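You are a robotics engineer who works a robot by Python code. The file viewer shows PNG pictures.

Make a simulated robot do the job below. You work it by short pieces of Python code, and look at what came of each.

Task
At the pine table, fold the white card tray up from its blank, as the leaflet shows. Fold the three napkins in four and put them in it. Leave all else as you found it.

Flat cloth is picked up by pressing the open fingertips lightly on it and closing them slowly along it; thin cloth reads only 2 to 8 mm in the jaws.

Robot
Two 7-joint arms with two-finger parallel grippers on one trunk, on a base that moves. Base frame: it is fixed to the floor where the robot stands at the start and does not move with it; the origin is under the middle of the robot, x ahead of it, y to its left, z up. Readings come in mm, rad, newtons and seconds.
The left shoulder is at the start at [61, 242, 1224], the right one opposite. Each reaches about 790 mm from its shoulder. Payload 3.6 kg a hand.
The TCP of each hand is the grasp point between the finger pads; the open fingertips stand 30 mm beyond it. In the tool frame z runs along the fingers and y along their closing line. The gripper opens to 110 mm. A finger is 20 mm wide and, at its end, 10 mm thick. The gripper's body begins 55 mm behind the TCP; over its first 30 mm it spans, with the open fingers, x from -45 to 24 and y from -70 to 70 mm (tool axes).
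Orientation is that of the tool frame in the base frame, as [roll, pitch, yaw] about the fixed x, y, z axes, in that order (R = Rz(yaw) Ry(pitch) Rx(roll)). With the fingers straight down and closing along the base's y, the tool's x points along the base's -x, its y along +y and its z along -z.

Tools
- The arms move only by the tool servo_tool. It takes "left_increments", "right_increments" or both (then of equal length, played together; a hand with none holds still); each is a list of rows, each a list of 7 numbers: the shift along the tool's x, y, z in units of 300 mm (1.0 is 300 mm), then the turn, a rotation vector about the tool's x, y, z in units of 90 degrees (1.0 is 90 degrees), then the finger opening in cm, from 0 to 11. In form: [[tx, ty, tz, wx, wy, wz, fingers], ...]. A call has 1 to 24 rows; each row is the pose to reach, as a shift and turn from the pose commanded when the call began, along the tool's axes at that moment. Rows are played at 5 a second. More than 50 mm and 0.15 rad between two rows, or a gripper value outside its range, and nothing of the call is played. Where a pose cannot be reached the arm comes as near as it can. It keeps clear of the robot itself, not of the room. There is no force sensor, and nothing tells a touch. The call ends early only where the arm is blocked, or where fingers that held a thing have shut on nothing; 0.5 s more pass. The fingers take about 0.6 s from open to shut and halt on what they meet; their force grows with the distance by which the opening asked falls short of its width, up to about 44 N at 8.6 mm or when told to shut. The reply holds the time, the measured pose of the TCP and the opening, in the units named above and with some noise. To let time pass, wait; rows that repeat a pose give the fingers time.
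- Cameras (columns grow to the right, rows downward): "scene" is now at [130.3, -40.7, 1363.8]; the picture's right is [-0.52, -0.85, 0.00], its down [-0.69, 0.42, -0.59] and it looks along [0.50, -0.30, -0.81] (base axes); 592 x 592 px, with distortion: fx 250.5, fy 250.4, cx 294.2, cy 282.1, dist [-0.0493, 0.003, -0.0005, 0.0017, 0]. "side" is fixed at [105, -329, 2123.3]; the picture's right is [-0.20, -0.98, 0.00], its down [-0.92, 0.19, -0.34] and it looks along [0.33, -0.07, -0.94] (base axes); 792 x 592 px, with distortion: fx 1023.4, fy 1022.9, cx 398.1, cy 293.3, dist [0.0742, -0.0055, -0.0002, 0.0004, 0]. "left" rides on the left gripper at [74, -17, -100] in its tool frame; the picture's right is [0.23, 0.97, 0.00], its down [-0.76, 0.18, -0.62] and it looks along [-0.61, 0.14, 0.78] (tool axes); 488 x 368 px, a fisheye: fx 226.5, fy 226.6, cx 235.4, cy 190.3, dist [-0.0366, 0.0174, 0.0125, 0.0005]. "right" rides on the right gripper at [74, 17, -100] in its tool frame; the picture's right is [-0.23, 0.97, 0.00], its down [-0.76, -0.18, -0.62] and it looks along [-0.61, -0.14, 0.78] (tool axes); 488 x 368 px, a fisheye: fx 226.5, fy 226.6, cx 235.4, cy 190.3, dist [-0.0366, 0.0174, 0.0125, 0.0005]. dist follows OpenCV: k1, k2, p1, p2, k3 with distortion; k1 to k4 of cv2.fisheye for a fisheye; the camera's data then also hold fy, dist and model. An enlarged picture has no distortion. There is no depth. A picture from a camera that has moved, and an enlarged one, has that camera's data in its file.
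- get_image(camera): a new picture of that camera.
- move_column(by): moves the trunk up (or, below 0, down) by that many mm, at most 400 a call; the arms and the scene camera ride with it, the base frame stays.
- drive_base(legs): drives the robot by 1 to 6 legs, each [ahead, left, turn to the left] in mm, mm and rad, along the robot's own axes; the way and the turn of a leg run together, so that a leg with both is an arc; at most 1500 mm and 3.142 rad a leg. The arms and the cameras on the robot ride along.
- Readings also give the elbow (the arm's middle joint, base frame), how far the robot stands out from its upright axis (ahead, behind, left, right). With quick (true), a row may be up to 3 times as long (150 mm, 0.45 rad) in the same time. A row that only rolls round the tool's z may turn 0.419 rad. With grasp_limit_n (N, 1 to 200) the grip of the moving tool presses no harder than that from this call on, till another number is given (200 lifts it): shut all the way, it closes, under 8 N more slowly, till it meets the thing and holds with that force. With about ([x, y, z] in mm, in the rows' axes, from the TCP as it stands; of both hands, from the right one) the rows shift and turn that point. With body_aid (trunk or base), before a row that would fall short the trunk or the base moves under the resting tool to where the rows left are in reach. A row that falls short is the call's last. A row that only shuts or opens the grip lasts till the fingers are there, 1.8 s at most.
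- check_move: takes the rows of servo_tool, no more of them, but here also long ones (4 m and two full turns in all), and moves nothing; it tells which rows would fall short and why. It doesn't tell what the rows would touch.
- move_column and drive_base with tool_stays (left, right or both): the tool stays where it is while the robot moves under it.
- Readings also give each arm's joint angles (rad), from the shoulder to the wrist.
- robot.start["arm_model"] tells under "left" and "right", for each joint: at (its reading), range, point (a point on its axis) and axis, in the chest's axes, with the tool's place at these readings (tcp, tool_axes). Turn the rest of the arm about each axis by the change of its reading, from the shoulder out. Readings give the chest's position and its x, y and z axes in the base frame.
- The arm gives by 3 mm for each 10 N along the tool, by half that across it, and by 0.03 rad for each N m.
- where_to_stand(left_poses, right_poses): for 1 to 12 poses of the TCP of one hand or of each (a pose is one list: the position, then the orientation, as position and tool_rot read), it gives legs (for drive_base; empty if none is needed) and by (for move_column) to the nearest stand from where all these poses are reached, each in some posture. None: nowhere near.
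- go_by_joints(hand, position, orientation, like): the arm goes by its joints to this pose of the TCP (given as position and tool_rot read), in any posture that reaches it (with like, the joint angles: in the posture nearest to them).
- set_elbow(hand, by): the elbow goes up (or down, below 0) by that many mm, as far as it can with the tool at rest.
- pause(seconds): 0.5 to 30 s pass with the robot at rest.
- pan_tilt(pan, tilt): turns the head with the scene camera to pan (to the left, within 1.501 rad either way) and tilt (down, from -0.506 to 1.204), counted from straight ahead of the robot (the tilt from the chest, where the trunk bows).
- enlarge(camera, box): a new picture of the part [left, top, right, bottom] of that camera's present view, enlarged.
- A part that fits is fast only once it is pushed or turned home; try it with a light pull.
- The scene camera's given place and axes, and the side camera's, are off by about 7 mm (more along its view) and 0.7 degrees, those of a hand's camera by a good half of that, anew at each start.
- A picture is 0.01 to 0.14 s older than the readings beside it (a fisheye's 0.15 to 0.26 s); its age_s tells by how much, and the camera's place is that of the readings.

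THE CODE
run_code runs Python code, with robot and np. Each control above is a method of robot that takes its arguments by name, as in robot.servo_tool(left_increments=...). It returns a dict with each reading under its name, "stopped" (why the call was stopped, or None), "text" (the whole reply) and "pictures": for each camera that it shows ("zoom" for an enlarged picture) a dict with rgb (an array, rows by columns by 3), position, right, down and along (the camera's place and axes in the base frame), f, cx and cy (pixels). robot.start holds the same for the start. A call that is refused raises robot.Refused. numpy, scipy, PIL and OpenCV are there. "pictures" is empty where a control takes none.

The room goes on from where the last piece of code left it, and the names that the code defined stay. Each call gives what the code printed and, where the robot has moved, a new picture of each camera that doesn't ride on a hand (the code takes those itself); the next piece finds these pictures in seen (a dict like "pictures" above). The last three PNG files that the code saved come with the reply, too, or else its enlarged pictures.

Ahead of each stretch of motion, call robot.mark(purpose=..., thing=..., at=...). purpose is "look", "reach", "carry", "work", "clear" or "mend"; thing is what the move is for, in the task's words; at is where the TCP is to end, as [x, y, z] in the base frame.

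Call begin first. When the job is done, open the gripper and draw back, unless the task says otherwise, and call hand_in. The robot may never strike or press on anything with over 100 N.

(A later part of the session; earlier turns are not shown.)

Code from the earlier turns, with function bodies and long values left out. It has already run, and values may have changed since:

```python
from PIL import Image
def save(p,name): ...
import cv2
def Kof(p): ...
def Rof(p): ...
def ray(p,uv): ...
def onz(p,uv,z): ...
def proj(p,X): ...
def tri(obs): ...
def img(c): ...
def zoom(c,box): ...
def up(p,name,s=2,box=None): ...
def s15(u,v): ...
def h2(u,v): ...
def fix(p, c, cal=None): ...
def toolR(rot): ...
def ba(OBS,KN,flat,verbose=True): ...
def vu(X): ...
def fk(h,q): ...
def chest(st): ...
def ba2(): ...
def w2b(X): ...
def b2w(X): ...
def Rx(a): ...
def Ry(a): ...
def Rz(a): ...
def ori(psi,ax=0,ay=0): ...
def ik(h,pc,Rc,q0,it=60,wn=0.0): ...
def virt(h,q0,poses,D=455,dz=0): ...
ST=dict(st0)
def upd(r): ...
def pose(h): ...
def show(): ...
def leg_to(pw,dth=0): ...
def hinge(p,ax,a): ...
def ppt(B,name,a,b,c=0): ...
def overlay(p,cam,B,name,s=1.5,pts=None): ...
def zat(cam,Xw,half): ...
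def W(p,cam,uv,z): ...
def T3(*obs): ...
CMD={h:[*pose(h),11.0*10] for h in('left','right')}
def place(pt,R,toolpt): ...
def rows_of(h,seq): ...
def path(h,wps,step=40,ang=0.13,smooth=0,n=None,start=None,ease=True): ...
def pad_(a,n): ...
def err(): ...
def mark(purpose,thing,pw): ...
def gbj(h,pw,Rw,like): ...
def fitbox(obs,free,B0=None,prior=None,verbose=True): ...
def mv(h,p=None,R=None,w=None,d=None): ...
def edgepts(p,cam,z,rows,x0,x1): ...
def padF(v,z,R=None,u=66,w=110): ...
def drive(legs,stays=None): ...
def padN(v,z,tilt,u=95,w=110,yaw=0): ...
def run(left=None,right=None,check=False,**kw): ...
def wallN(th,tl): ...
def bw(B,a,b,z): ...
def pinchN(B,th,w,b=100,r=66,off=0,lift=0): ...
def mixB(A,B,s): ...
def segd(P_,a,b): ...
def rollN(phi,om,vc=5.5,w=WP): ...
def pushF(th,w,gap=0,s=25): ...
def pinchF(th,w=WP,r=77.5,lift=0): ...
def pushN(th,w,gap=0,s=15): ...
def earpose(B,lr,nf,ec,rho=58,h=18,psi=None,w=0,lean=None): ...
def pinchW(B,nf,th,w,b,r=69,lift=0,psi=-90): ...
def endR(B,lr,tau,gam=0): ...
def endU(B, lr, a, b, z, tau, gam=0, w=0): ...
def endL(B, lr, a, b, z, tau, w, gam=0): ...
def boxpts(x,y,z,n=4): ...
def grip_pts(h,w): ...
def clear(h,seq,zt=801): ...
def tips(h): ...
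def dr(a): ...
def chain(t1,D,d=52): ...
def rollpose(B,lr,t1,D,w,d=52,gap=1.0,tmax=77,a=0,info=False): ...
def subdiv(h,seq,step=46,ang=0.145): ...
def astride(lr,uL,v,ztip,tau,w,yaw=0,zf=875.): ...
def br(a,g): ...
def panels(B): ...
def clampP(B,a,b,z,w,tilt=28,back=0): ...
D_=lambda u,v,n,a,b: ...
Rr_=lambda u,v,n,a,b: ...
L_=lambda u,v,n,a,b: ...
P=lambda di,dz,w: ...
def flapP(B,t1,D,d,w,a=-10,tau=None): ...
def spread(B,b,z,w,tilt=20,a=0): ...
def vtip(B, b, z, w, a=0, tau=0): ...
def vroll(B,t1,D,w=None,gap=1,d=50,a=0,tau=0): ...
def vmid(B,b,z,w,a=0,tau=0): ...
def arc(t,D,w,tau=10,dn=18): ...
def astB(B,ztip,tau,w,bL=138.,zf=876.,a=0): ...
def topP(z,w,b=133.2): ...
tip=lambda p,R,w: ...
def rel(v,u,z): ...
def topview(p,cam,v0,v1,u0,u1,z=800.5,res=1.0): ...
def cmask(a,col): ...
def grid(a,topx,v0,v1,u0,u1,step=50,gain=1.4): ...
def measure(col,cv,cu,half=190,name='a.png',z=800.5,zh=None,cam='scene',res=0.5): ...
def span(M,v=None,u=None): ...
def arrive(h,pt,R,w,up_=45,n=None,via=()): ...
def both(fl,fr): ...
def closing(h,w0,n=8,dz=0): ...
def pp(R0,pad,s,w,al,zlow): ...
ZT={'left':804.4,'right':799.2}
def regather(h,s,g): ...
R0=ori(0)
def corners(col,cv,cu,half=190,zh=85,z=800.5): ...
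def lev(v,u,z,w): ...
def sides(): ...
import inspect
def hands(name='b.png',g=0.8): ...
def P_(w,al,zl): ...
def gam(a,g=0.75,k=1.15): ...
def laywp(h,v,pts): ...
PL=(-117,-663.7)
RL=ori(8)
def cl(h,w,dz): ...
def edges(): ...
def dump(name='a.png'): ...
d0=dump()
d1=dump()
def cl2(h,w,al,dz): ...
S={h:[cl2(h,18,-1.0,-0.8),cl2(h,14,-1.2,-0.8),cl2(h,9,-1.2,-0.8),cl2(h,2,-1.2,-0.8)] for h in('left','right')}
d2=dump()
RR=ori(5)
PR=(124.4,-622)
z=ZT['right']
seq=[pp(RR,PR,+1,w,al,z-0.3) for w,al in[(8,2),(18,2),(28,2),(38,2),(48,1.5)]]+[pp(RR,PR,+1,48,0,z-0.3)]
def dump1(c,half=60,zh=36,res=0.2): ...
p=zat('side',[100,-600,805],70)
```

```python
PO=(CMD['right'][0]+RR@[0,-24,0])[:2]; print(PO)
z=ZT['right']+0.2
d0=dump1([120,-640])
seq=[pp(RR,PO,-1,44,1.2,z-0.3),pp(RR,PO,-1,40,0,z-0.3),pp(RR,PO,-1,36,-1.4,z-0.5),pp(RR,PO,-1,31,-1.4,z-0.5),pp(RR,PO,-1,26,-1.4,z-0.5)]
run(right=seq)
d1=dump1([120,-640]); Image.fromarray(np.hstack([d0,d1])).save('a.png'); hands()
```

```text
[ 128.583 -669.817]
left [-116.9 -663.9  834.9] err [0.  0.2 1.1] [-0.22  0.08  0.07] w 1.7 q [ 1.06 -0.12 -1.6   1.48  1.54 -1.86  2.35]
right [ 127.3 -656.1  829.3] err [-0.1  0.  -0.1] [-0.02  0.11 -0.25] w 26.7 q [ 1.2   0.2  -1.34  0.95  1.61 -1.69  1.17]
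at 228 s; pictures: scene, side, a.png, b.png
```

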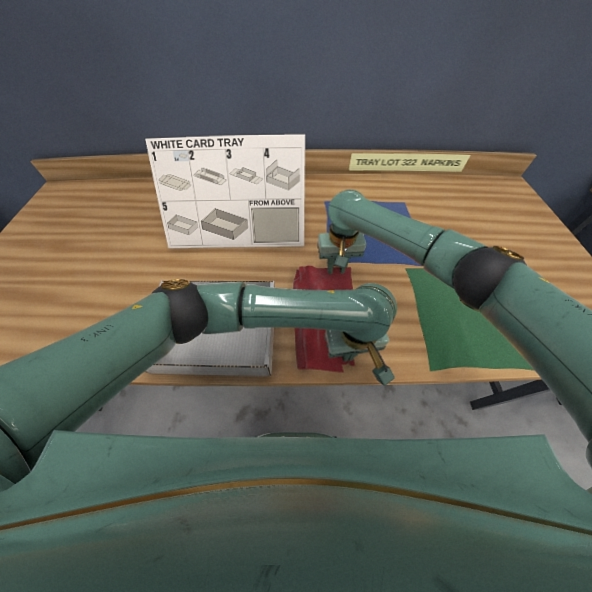

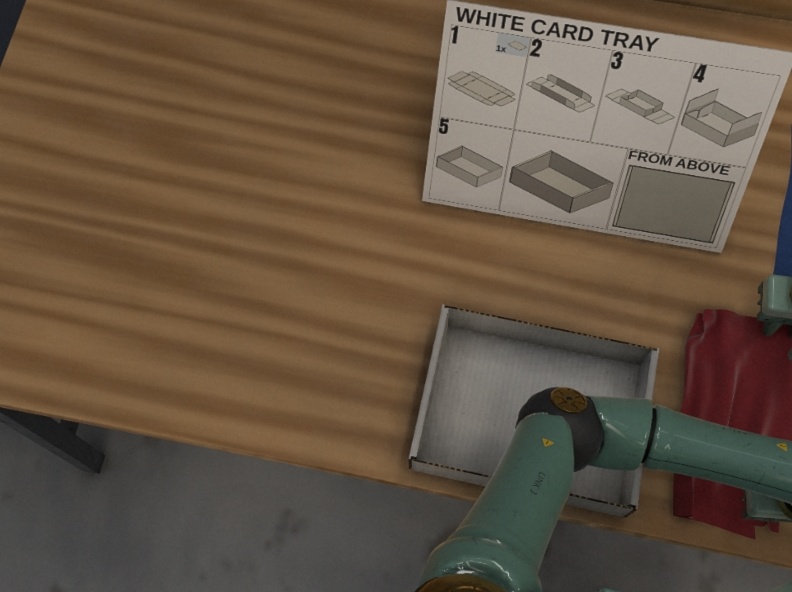

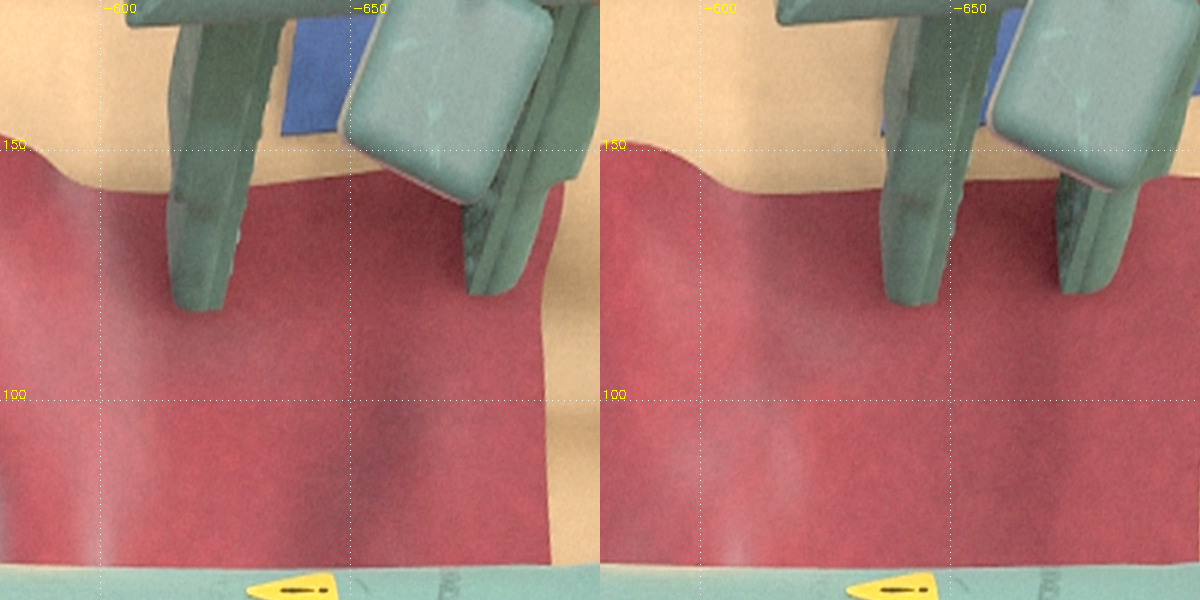

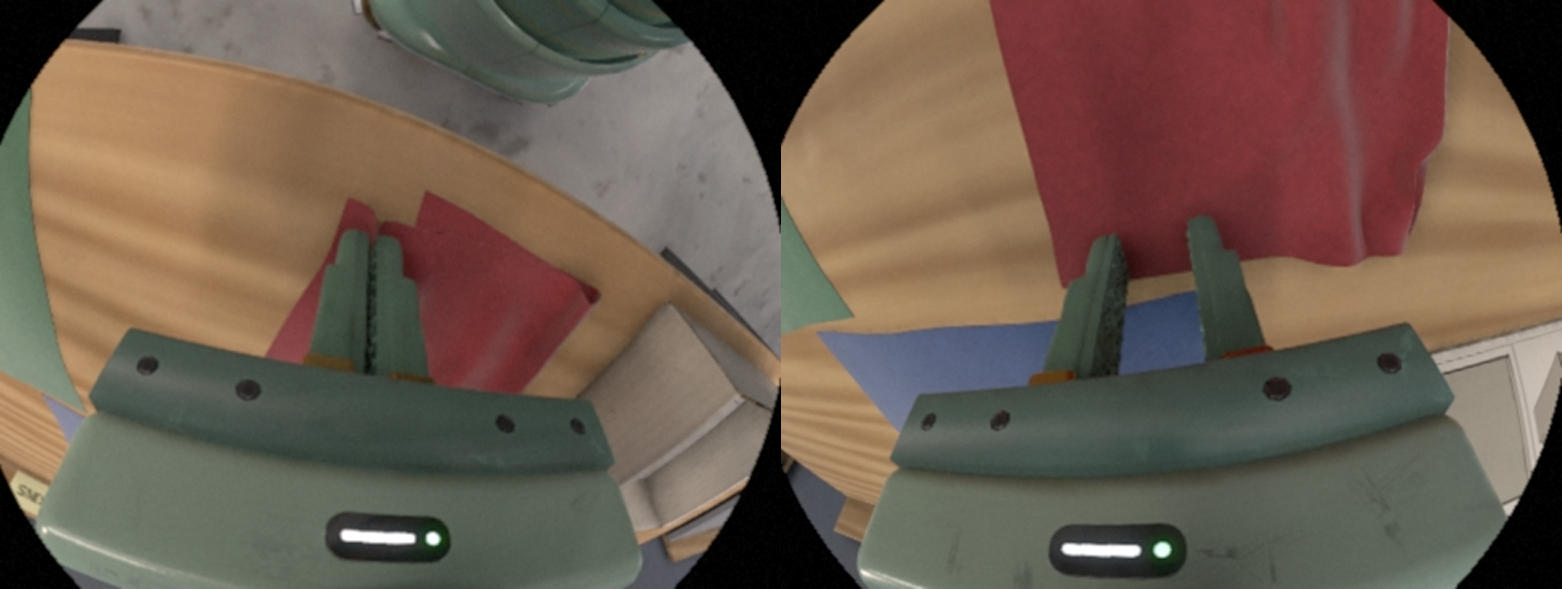

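```python
PI=(CMD['right'][0]+CMD['right'][1]@[0,13,30])[:2]; print(PI)
z=ZT['right']
seq=[pp(RR,PI,+1,35,-3.5,z-0.2),pp(RR,PI,+1,45,-3,z-0.2),pp(RR,PI,+1,45,-1.1,z-2.6)]
run(right=seq)
d0=dump1([120,-660])
seq=[mv('right',w=w) for w in(40,35,30)]
run(right=seq)
d1=dump1([120,-660]); Image.fromarray(np.hstack([d0,d1])).save('a.png'); hands()
```

```text
[ 126.318 -643.924]
left [-117.  -664.   834.9] err [-0.1  0.1  1.1] [-0.21 -0.03  0.07] w 1.7 q [ 1.06 -0.12 -1.6   1.48  1.54 -1.86  2.35]
right [ 128.3 -665.2  829.2] err [0.1 0.6 2. ] [ 0.12 -0.28 -0.08] w 44.6 q [ 1.19  0.23 -1.34  0.97  1.6  -1.68  1.15]
left [-117.1 -663.9  834.9] err [-0.1  0.2  1.1] [-0.32 -0.05  0.01] w 1.7 q [ 1.06 -0.12 -1.6   1.48  1.54 -1.86  2.35]
right [ 128.6 -665.1  829.2] err [0.4 0.7 2. ] [0.09 0.01 0.09] w 29.0 q [ 1.19  0.22 -1.33  0.96  1.6  -1.68  1.14]
at 231 s; pictures: scene, side, a.png, b.png
```

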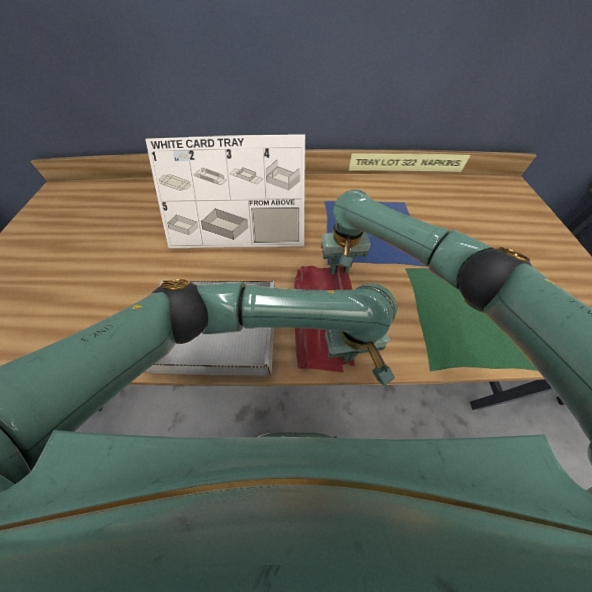

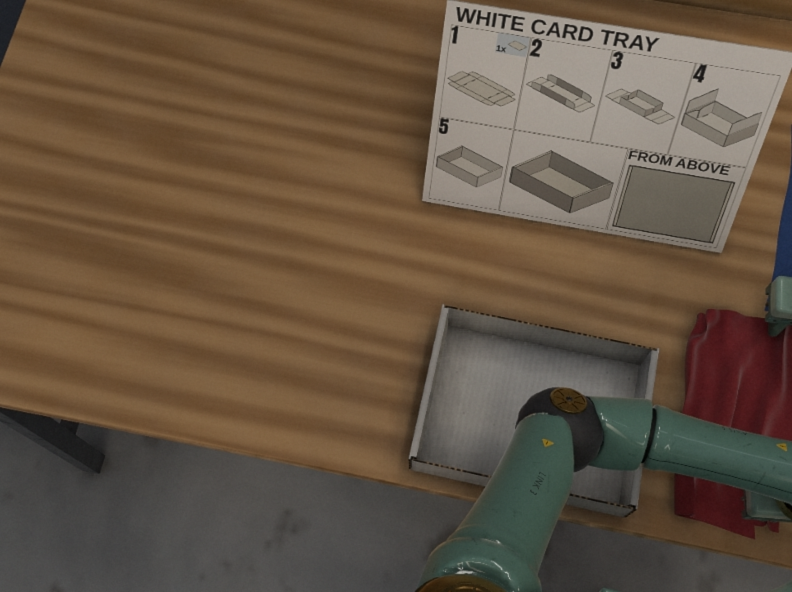

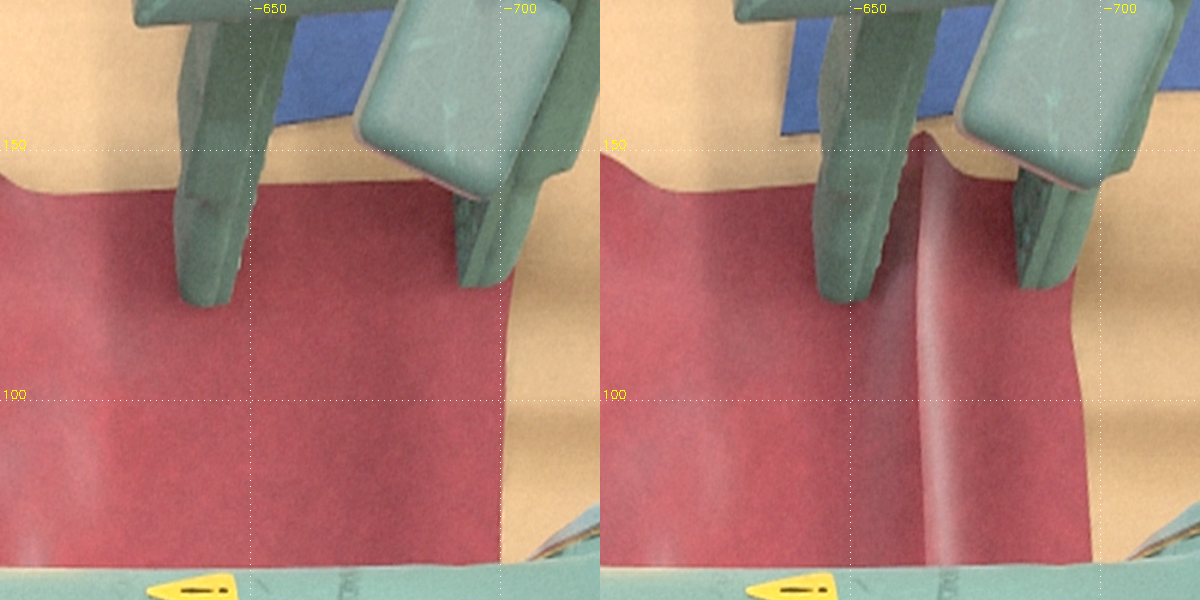

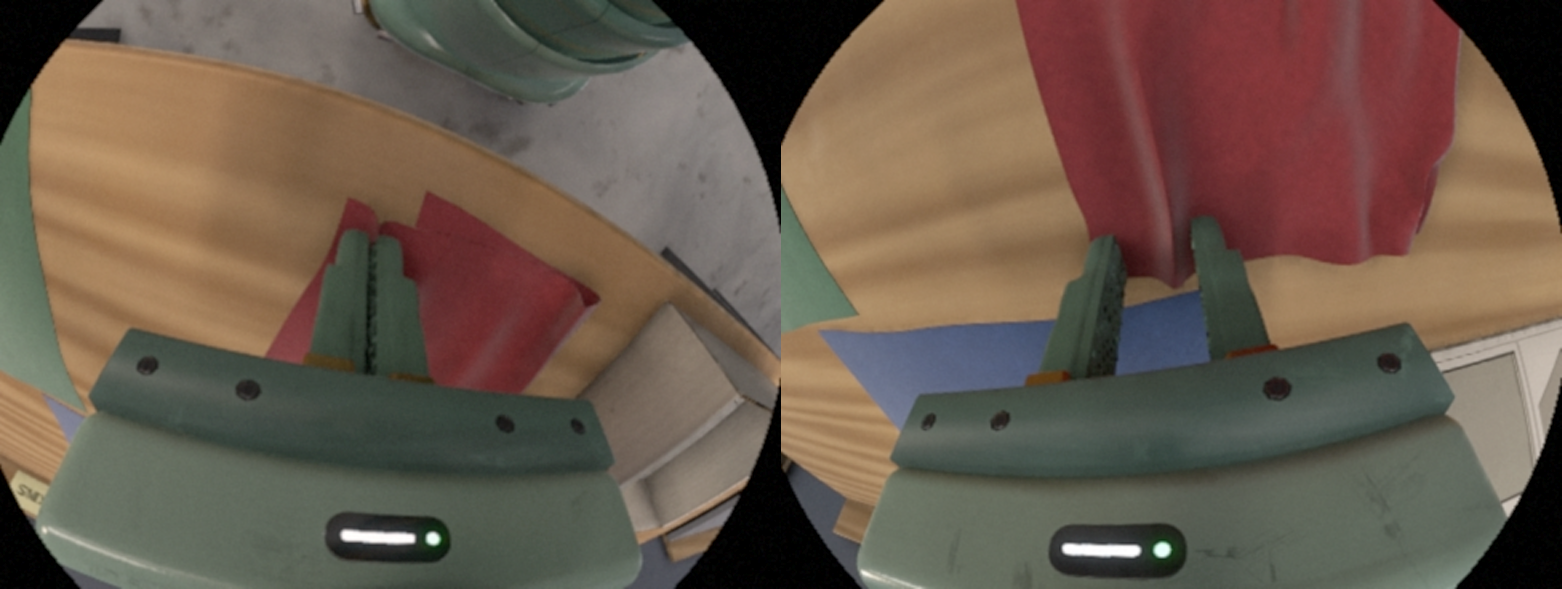

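```python
seq=[mv('right',w=w) for w in(23,16,9,0)]
run(right=seq,grasp_limit_n=30)
Image.fromarray(dump()).save('a.png'); hands()
print({k:v for k,v in ST.items() if 'chest' in k or 'column' in k})
am=robot.start['arm_model']; print(am['left'].keys() if isinstance(am['left'],dict) else type(am['left']))
for h in('left','right'):
    print([np.round(j['range'],2).tolist() for j in am[h]['joints']] if 'joints' in am[h] else am[h])
```

```text
left [-117.  -663.8  834.9] err [-0.   0.2  1.1] [-0.21 -0.03  0.07] w 1.7 q [ 1.06 -0.12 -1.6   1.48  1.54 -1.86  2.35]
right [ 128.5 -664.8  829.2] err [0.3 1.  2. ] [ 0.22 -0.15  0.15] w 2.0 q [ 1.19  0.22 -1.33  0.97  1.6  -1.68  1.15]
{'chest position': [-4.7, -584.5, 1225.8], 'chest axes': [[0.9059, -0.4076, -0.1147], [0.4103, 0.912, 0.0], [0.1046, -0.047, 0.9934]]}
dict_keys(['at', 'range', 'point', 'axis', 'slides', 'tcp', 'tool_axes'])
{'at': [1.27409, 0.15464, -1.20288, 1.27723, 1.81252, -2.11604, 1.73538], 'range': [[-1.15192, 2.96706], [-0.40143, 2.56563], [-2.56563, 2.56563], [0.03491, 2.51327], [-2.86234, 2.86234], [-2.86234, 2.86234], [-3.00197, 3.00197]], 'point': [[19.4, 173.9, 0.2], [19.4, 241.9, 0.2], [107.9, 256.3, -26.8], [321.3, 263.1, -81.0], [392.3, 198.0, -72.7], [491.3, 33.9, -32.4], [498.0, 33.6, -87.0]], 'axis': [[0.0, -1.0, 0.0002], [0.2919, 0.0002, 0.9564], [-0.945, -0.154, 0.2885], [-0.2194, -0.3555, -0.9086], [-0.5056, 0.8379, -0.2057], [-0.9089, 0.1445, 0.3911], [-0.1225, 0.0042, 0.9925]], 'slides': [False, False, False, False, False, False, False], 'tcp': [514.6, 33.1, -220.9], 'tool_axes': [[-0.9925, 0.0006, -0.1225], [0.0011, 1.0, -0.0041], [0.1225, -0.0042, -0.9925]]}
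{'at': [-0.122, 1.86646, -0.18186, 2.50088, -2.08898, 1.27688, -2.51415], 'range': [[-1.15192, 2.96706], [-0.40143, 2.56563], [-2.56563, 2.56563], [0.03491, 2.51327], [-2.86234, 2.86234], [-2.86234, 2.86234], [-3.00197, 3.00197]], 'point': [[19.4, -173.5, 0.2], [19.4, -241.5, 0.3], [22.7, -331.0, 27.3], [58.3, -541.5, 82.1], [131.2, -491.6, 42.9], [237.5, -347.6, -36.6], [243.6, -347.3, -91.3]], 'axis': [[0.0, -1.0, 0.0002], [-0.9926, 0.0, 0.1213], [0.0353, -0.9565, 0.2894], [0.2936, 0.2868, 0.9119], [0.5427, 0.7353, -0.406], [-0.4465, 0.7067, -0.5488], [0.1103, 0.0055, -0.9939]], 'slides': [False, False, False, False, False, False, False], 'tcp': [258.5, -346.6, -225.4], 'tool_axes': [[-0.9939, 0.0059, -0.1102], [0.0052, 1.0, 0.0062], [0.1103, 0.0055, -0.9939]]}
at 233 s; pictures: scene, side, a.png, b.png
```

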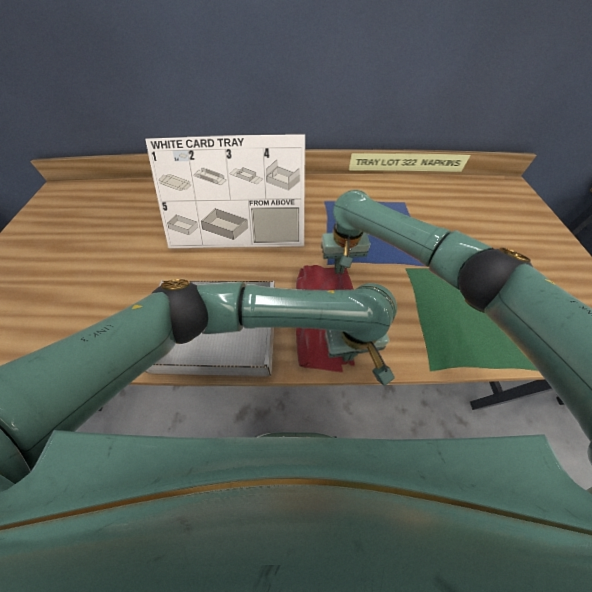

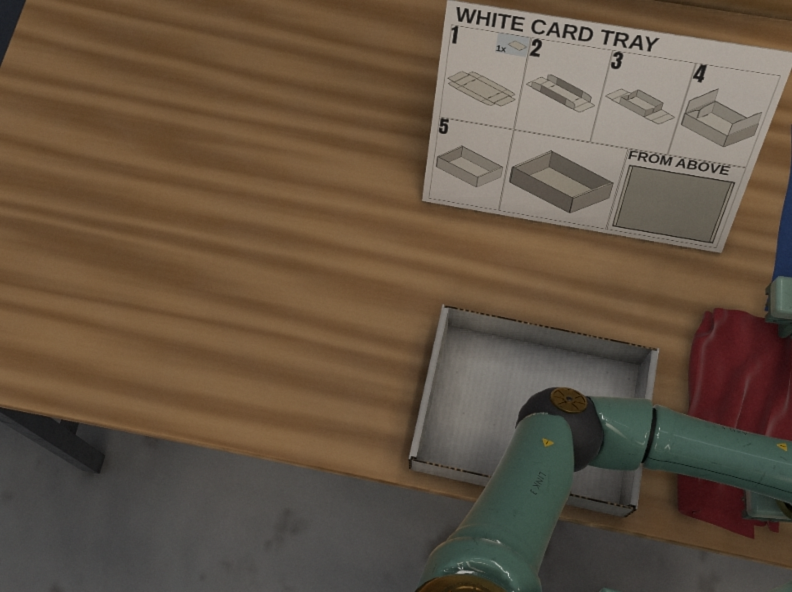

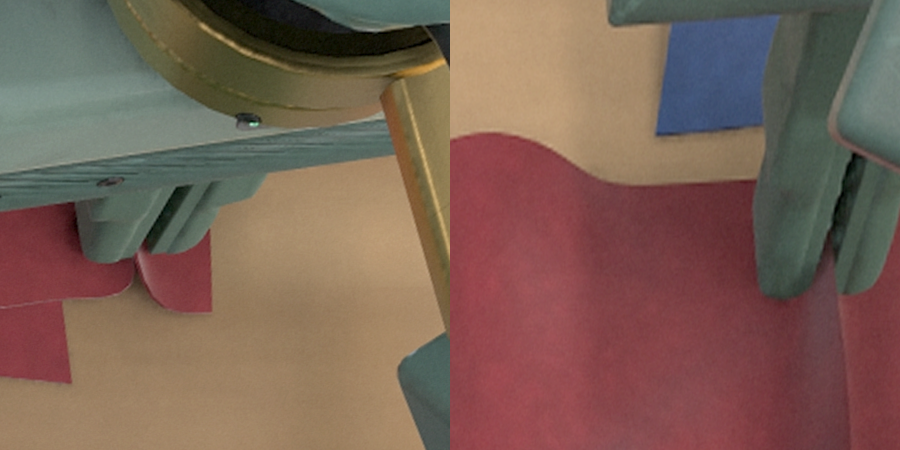

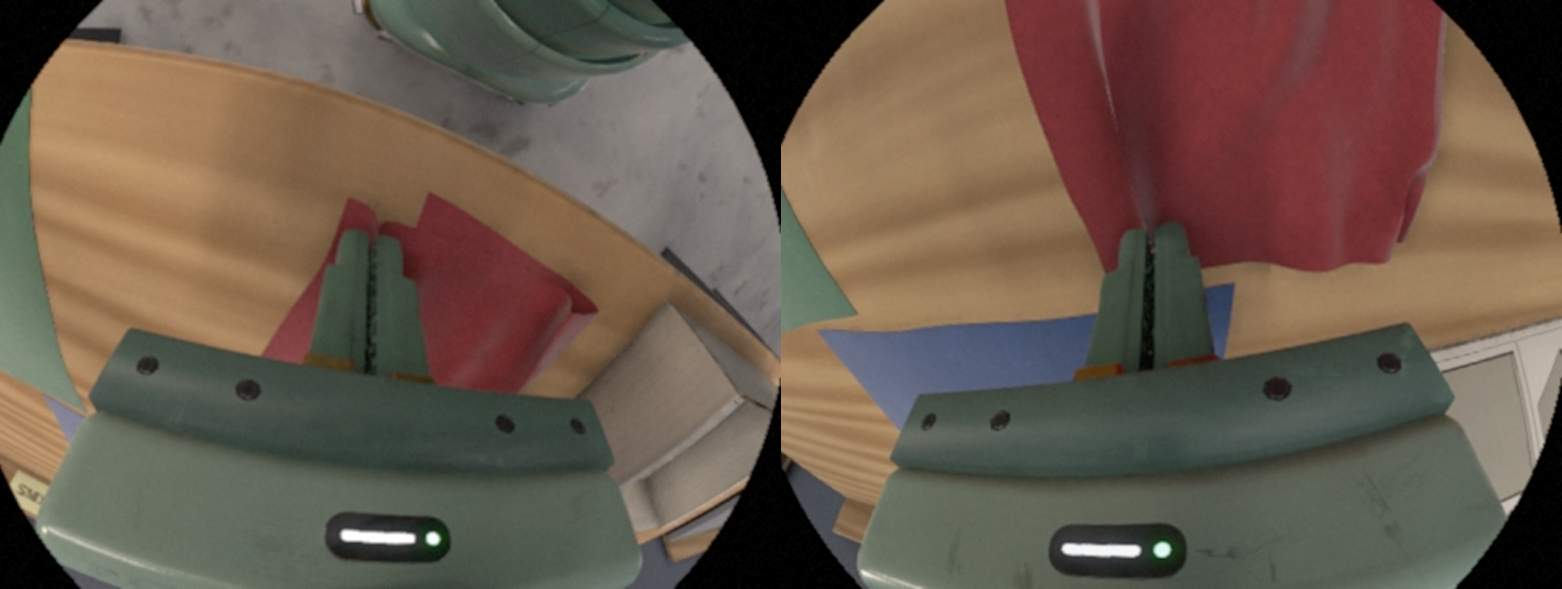

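```python
mark('mend','red napkin: lift by one edge so that it hangs flat',[0,-690,1095])
sl=path('left',[(np.array([-122,-665,930.]),ori(3),0),(np.array([-130,-692,1105.]),R0,0)],n=10,smooth=30)
sr=path('right',[(np.array([126,-665,922.]),ori(2),0),(np.array([120,-690,1083.]),R0,0)],n=10,smooth=30)
run(left=sl,right=sr)
p=zat('scene',[-10,-690,950],120); Image.fromarray(gam(p['rgb'])).save('a.png'); hands()
```

```text
left [-129.5 -691.4 1105.1] err [0.5 0.6 0.1] [0.02 0.17 0.16] w 1.7 q [ 1.73 -0.26 -1.37  1.57  2.39 -2.19  2.62]
right [ 120.3 -689.2 1083.1] err [0.3 0.8 0.1] [-0.02 -0.11 -0.24] w 2.0 q [ 1.66  0.43 -1.37  1.33  2.27 -2.18  1.66]
at 237 s; pictures: scene, side, a.png, b.png
```

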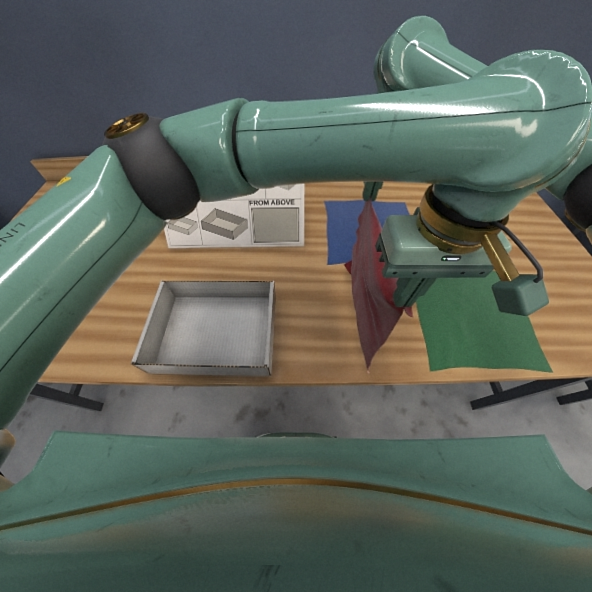

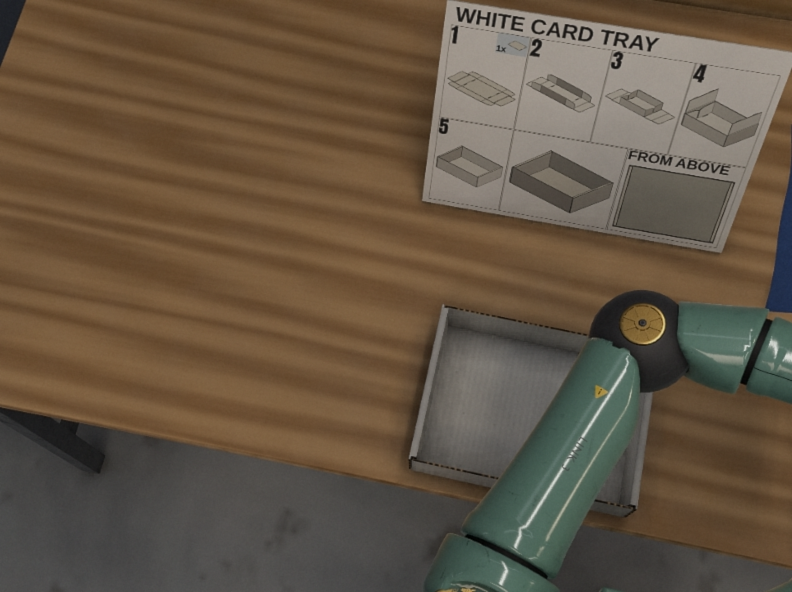

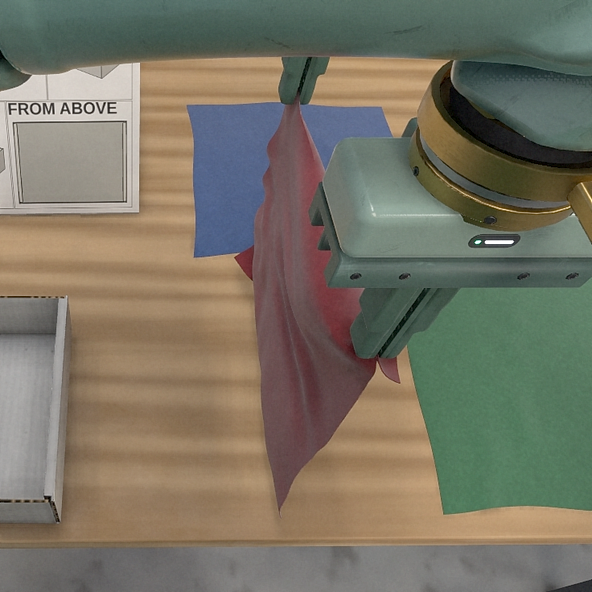

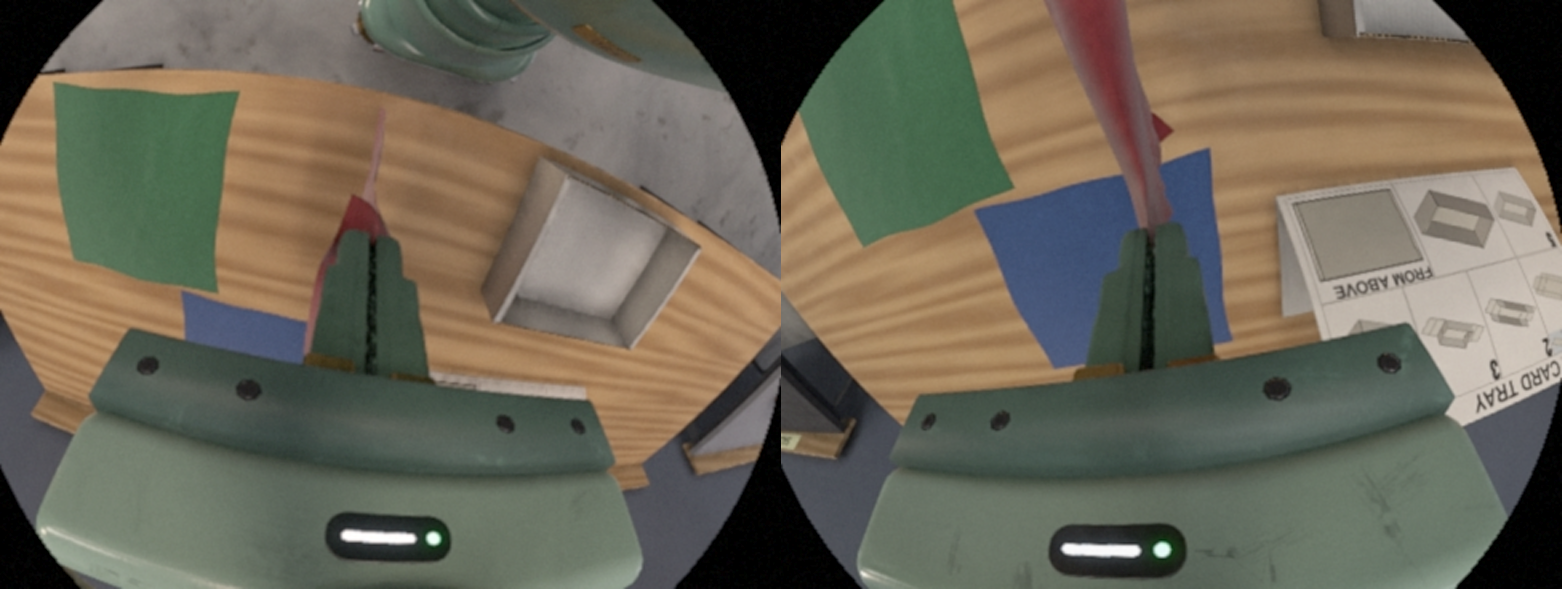

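```python
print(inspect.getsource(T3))
pr=img('right'); pl=img('left')
print(T3([(p,'scene',[235,257]),(pr,'right',[(1173-781)/1.6,131/1.6])]))
print(T3([(p,'scene',[280,514]),(pl,'left',[383/1.6,107/1.6])]))
```

```text
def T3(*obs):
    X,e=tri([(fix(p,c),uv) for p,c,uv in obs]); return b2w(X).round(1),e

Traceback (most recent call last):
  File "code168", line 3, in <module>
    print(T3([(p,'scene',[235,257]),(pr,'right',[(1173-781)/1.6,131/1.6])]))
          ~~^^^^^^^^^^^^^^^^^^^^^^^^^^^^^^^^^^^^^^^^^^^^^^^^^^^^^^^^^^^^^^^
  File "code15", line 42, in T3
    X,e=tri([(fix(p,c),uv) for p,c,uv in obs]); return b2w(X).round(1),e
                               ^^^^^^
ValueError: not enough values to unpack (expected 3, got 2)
at 240 s; pictures: none, as the robot has not moved
```

```python
print(T3((p,'scene',[235,257]),(pr,'right',[(1173-781)/1.6,131/1.6])))
print(T3((p,'scene',[280,514]),(pl,'left',[383/1.6,107/1.6])))
p5=zat('scene',[60,-690,860],45); Image.fromarray(gam(p5['rgb'])).save('a.png')
```

```text
(array([ 117.2, -674.8,  846.2]), [0.6, 0.6])
(array([-160.8, -686.8,  828.9]), [2.2, 2.2])
at 240 s; pictures: a.png
```

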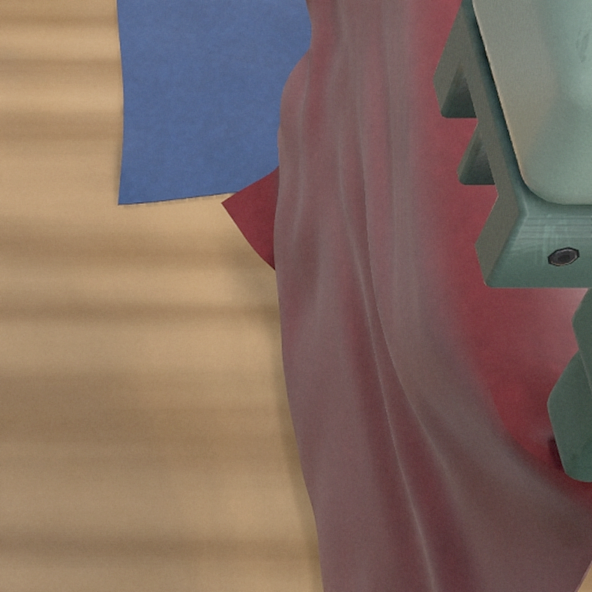

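```python
pz=zoom('right',[195,40,285,130]); Image.fromarray(cv2.resize(gam(pz['rgb'],0.65),None,fx=1.6,fy=1.6)).save('b.png'); print(pz['rgb'].shape)
p5=zat('scene',[110,-680,840],22); Image.fromarray(gam(p5['rgb'],0.65)).save('a.png')
p6=zat('scene',[-140,-690,850],45); Image.fromarray(gam(p6['rgb'],0.65)).save('c.png')
```

```text
(488, 488, 3)
at 240 s; pictures: b.png, a.png, c.png
```

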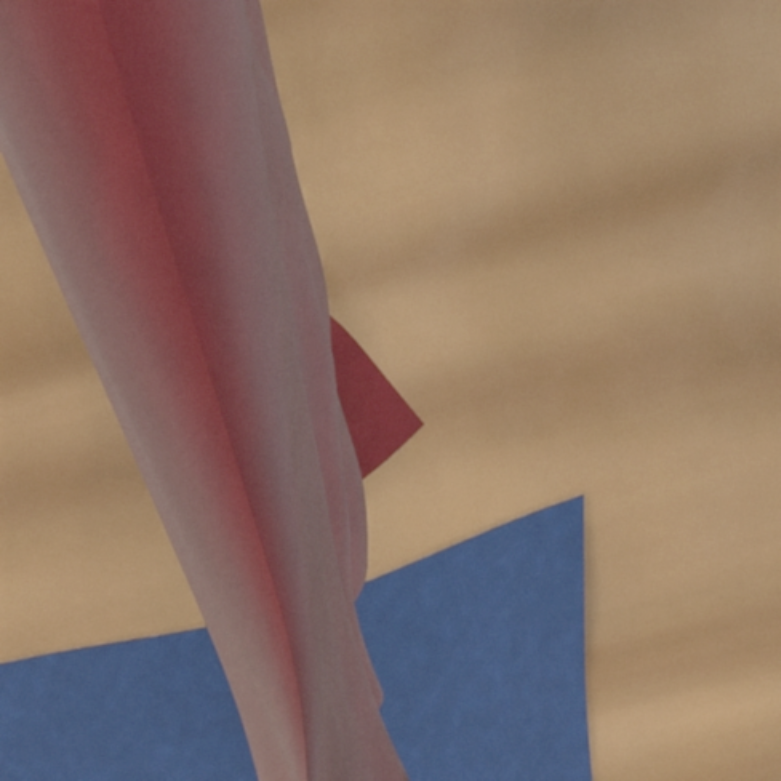

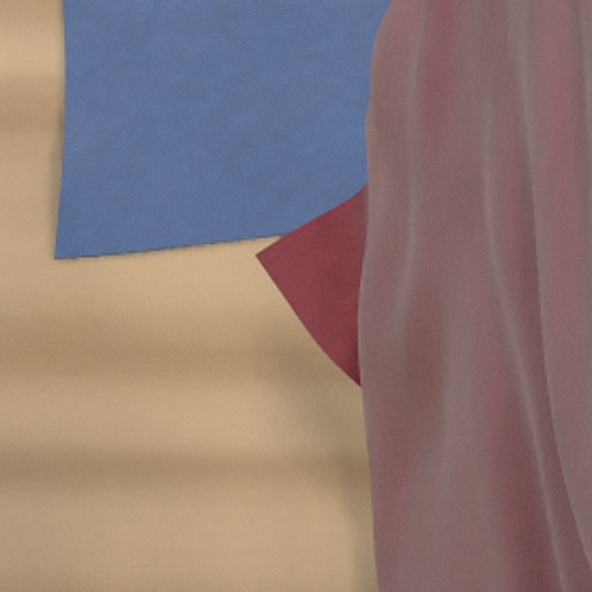

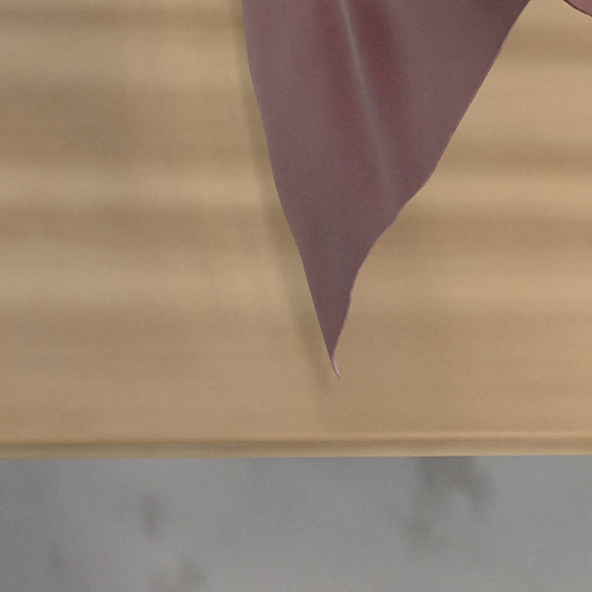

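```python
mark('work','red napkin: trail its lower half onto the table',[0,-545,950])
def lay2(pts,vl,vr,dh,n,smooth=10):
    sl=path('left',[(np.array([vl,u,ZT['left']+30+hh]),R0,0) for u,hh in pts],n=n,smooth=smooth)
    sr=path('right',[(np.array([vr,u+2,ZT['right']+30+hh+dh]),R0,0) for u,hh in pts],n=n,smooth=smooth); return sl,sr
sl,sr=lay2([(-716,266),(-714,256),(-655,222),(-548,135)],-129,124,-17,13)
for s in sl: print(s[0].round(0),end=' ')
run(left=sl,right=sr)
M=measure('red',-10,-640,half=190,name='a.png'); hands()
```

```text
[-129. -708. 1102.] [-129. -713. 1093.] [-129. -700. 1082.] [-129. -684. 1073.] [-129. -666. 1063.] [-129. -649. 1052.] [-129. -633. 1039.] [-129. -617. 1026.] [-129. -602. 1013.] [-129. -588. 1002.] [-129. -574.  990.] [-129. -561.  980.] [-129. -548.  969.] left [-129.1 -547.6  969.3] err [-0.1  0.4 -0.1] [-0.15  0.06  0.22] w 1.7 q [ 1.39  0.22 -1.53  2.08  2.01 -2.08  2.56]
right [ 123.5 -545.4  946.9] err [-0.5  0.6 -0.3] [-0.09 -0.4   0.05] w 2.0 q [ 1.44  0.   -1.41  0.95  1.87 -1.88  1.53]
red area 15170 centre [ -48.6 -658.9] {'NL': [-142.0, -603.0], 'NR': [-153.5, -701.5], 'FL': [121.0, -668.0], 'FR': [120.0, -670.0]}
at 244 s; pictures: scene, side, a.png, b.png
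```

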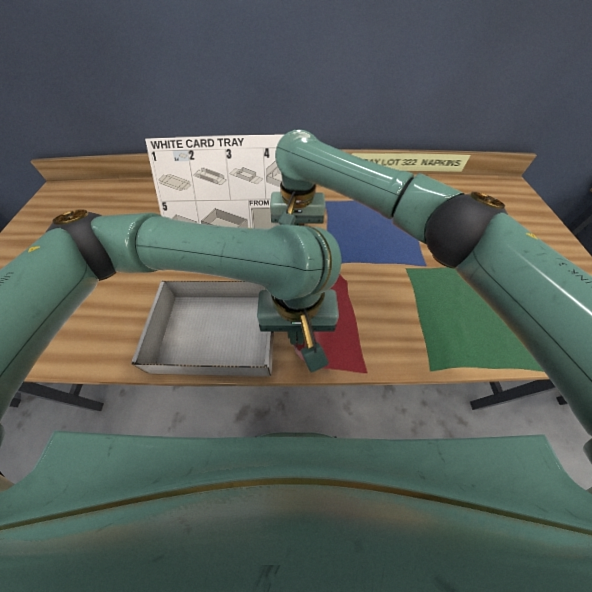

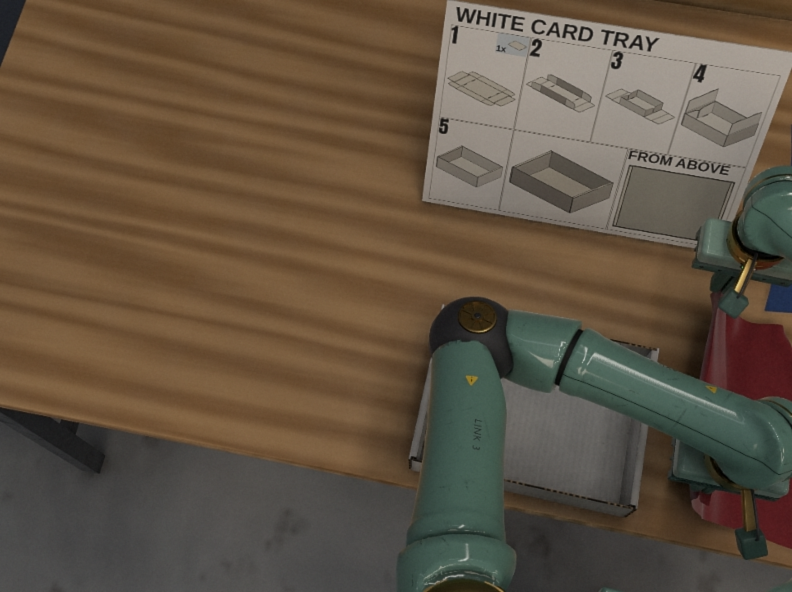

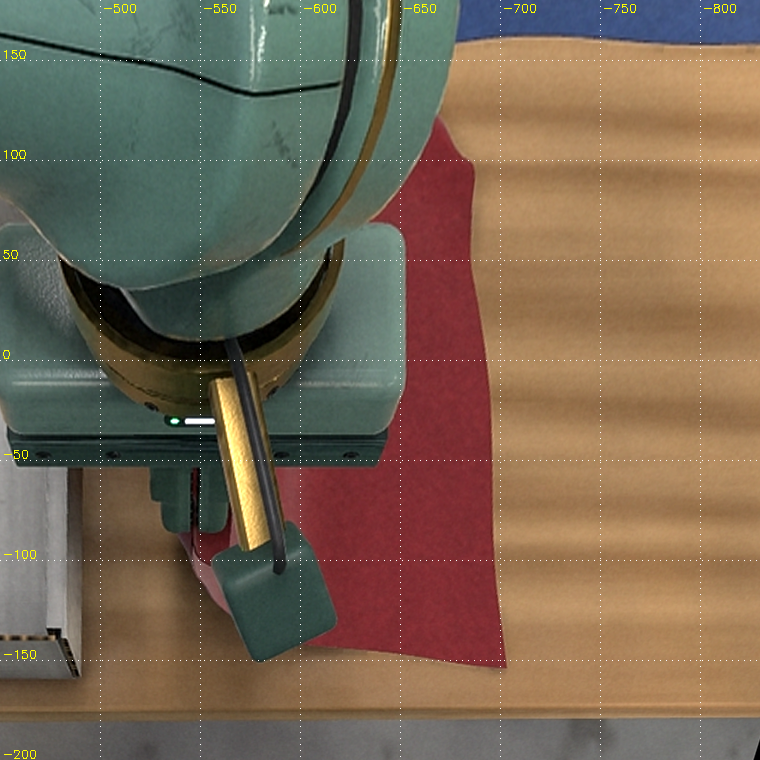

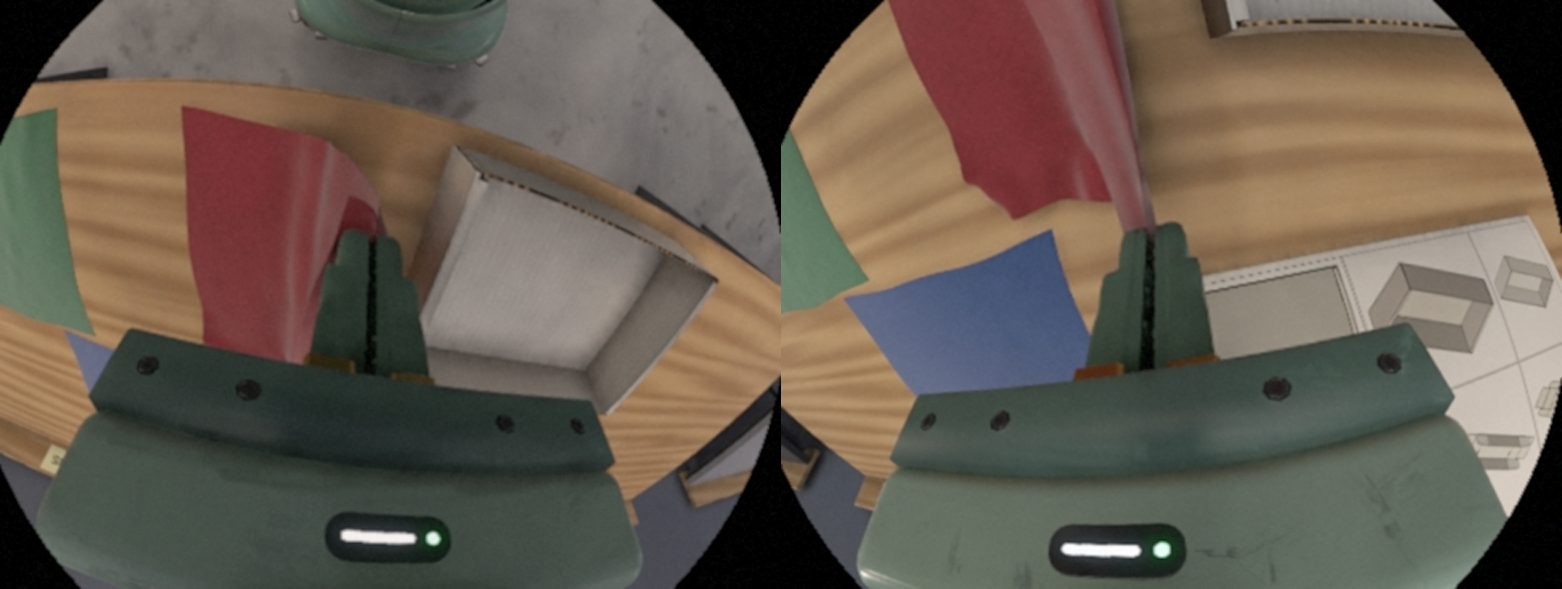

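```python
def cur(c,th,hh,dh=-17,half=126.5,back=0):
    e=np.array([np.cos(np.radians(th)),np.sin(np.radians(th))]); c=np.array(c,float); R=ori(th); n_=R[:2,1]
    return (np.r_[c-half*e,ZT['left']+30+hh],R,0),(np.r_[c+half*e+back*n_,ZT['right']+30+hh+dh],R,0)
N=20; K=[]
for t in np.arange(1,N+1)/N:
    s=t-0.12*np.sin(2*np.pi*t)/(2*np.pi)
    hh=135+(275-135)*np.sin(min(1,s/0.4)*np.pi/2)
    th=-90*np.clip((s-0.2)/0.8,0,1)
    c=np.array([-2.5,-547])+np.array([150*np.clip((s-0.25)/0.75,0,1),-118*np.sin(min(1,s/0.7)*np.pi/2)])
    K.append(cur(c,th,hh))
sl=[k[0] for k in K]; sr=[k[1] for k in K]
for a,b in zip(sl,sr): print(a[0].round(0),b[0].round(0))
r=run(left=sl,right=sr,check=True); print(r['text'] if isinstance(r,dict) else r)
```

```text
[-129. -559.  994.] [ 124. -559.  971.]
[-129. -570. 1017.] [ 124. -570.  995.]
[-129. -582. 1040.] [ 124. -582. 1018.]
[-129. -594. 1061.] [ 124. -594. 1039.]
[-129. -598. 1080.] [ 124. -613. 1057.]
[-121. -597. 1095.] [ 129. -637. 1072.]
[-108. -594. 1105.] [ 137. -661. 1083.]
[ -93. -592. 1109.] [ 143. -683. 1087.]
[ -76. -588. 1109.] [ 149. -704. 1087.]
[ -58. -583. 1109.] [ 153. -724. 1087.]
[ -38. -578. 1109.] [ 156. -740. 1087.]
[ -18. -571. 1109.] [ 157. -754. 1087.]
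[   3. -564. 1109.] [ 158. -765. 1087.]
[  25. -557. 1109.] [ 158. -773. 1087.]
[  46. -551. 1109.] [ 157. -779. 1087.]
[  67. -546. 1109.] [ 155. -784. 1087.]
[  88. -543. 1109.] [ 154. -787. 1087.]
[ 108. -540. 1109.] [ 152. -790. 1087.]
[ 128. -539. 1109.] [ 150. -791. 1087.]
[ 148. -538. 1109.] [ 148. -792. 1087.]
20 rows: every row is in reach
every row is in reach
at 244 s; pictures: scene, side
```

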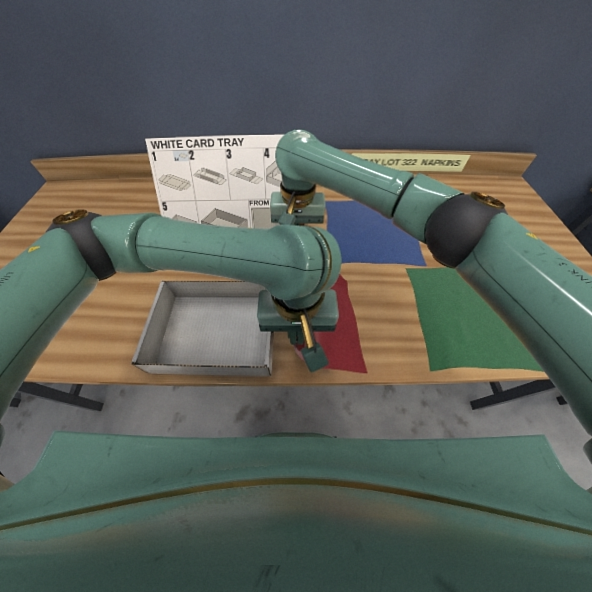

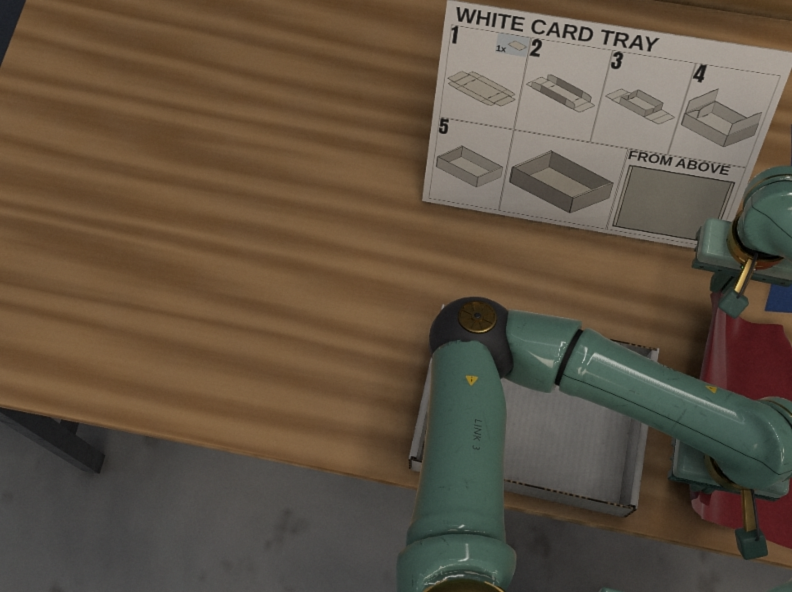

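```python
def laytow(c0,pts,n):
    # pts: (v of the left hand, tip height of the left hand, height offset of right, set-back of right)
    Rr=ori(-90)
    wl=[(np.array([v,c0+126.5,ZT['left']+30+hh]),Rr,0) for v,hh,dh,bk in pts]
    wr=[(np.array([v+bk,c0-126.5,ZT['right']+30+hh+dh]),Rr,0) for v,hh,dh,bk in pts]
    return path('left',wl,n=n,smooth=8,start=sl[-1]),path('right',wr,n=n,smooth=8,start=sr[-1])
l2,r2=laytow(-665,[(148,262,-17,0),(110,236,-17,0),(-60,66,-14,3),(-112,14,-4,14),(-122,4,0,17)],16)
for a,b in zip(l2,r2): print(a[0].round(0),b[0].round(0))
A=sl[1::2]+l2[1::2]; B=sr[1::2]+r2[1::2]
r=robot.check_move(left_increments=rows_of('left',A),right_increments=rows_of('right',B)); print(r['text'])
```

```text
[ 141. -538. 1092.] [ 142. -792. 1070.]
[ 123. -538. 1079.] [ 125. -792. 1059.]
[ 105. -538. 1066.] [ 108. -792. 1046.]
[  89. -538. 1049.] [  92. -792. 1031.]
[  71. -538. 1031.] [  76. -792. 1014.]
[  53. -538. 1013.] [  59. -792.  997.]
[  34. -538.  994.] [  41. -792.  979.]
[  15. -538.  975.] [  23. -792.  962.]
[  -4. -538.  956.] [   5. -792.  944.]
[ -23. -538.  937.] [ -12. -792.  926.]
[ -41. -538.  919.] [ -29. -792.  909.]
[ -59. -538.  902.] [ -46. -792.  892.]
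[ -76. -538.  885.] [ -61. -792.  877.]
[ -91. -538.  869.] [ -76. -792.  862.]
[-107. -538.  854.] [ -90. -792.  847.]
[-122. -538.  838.] [-105. -792.  833.]
right hand would fall short: row 16, 17, 18 (row 16: joint 3, 7 at its end (1 is at the shoulder); short by 13.0 mm and 0.0 rad; another posture of the arm reaches the last pose; with body_aid the robot looks for a place from which the rows are in reach)
at 244 s; pictures: scene, side
```

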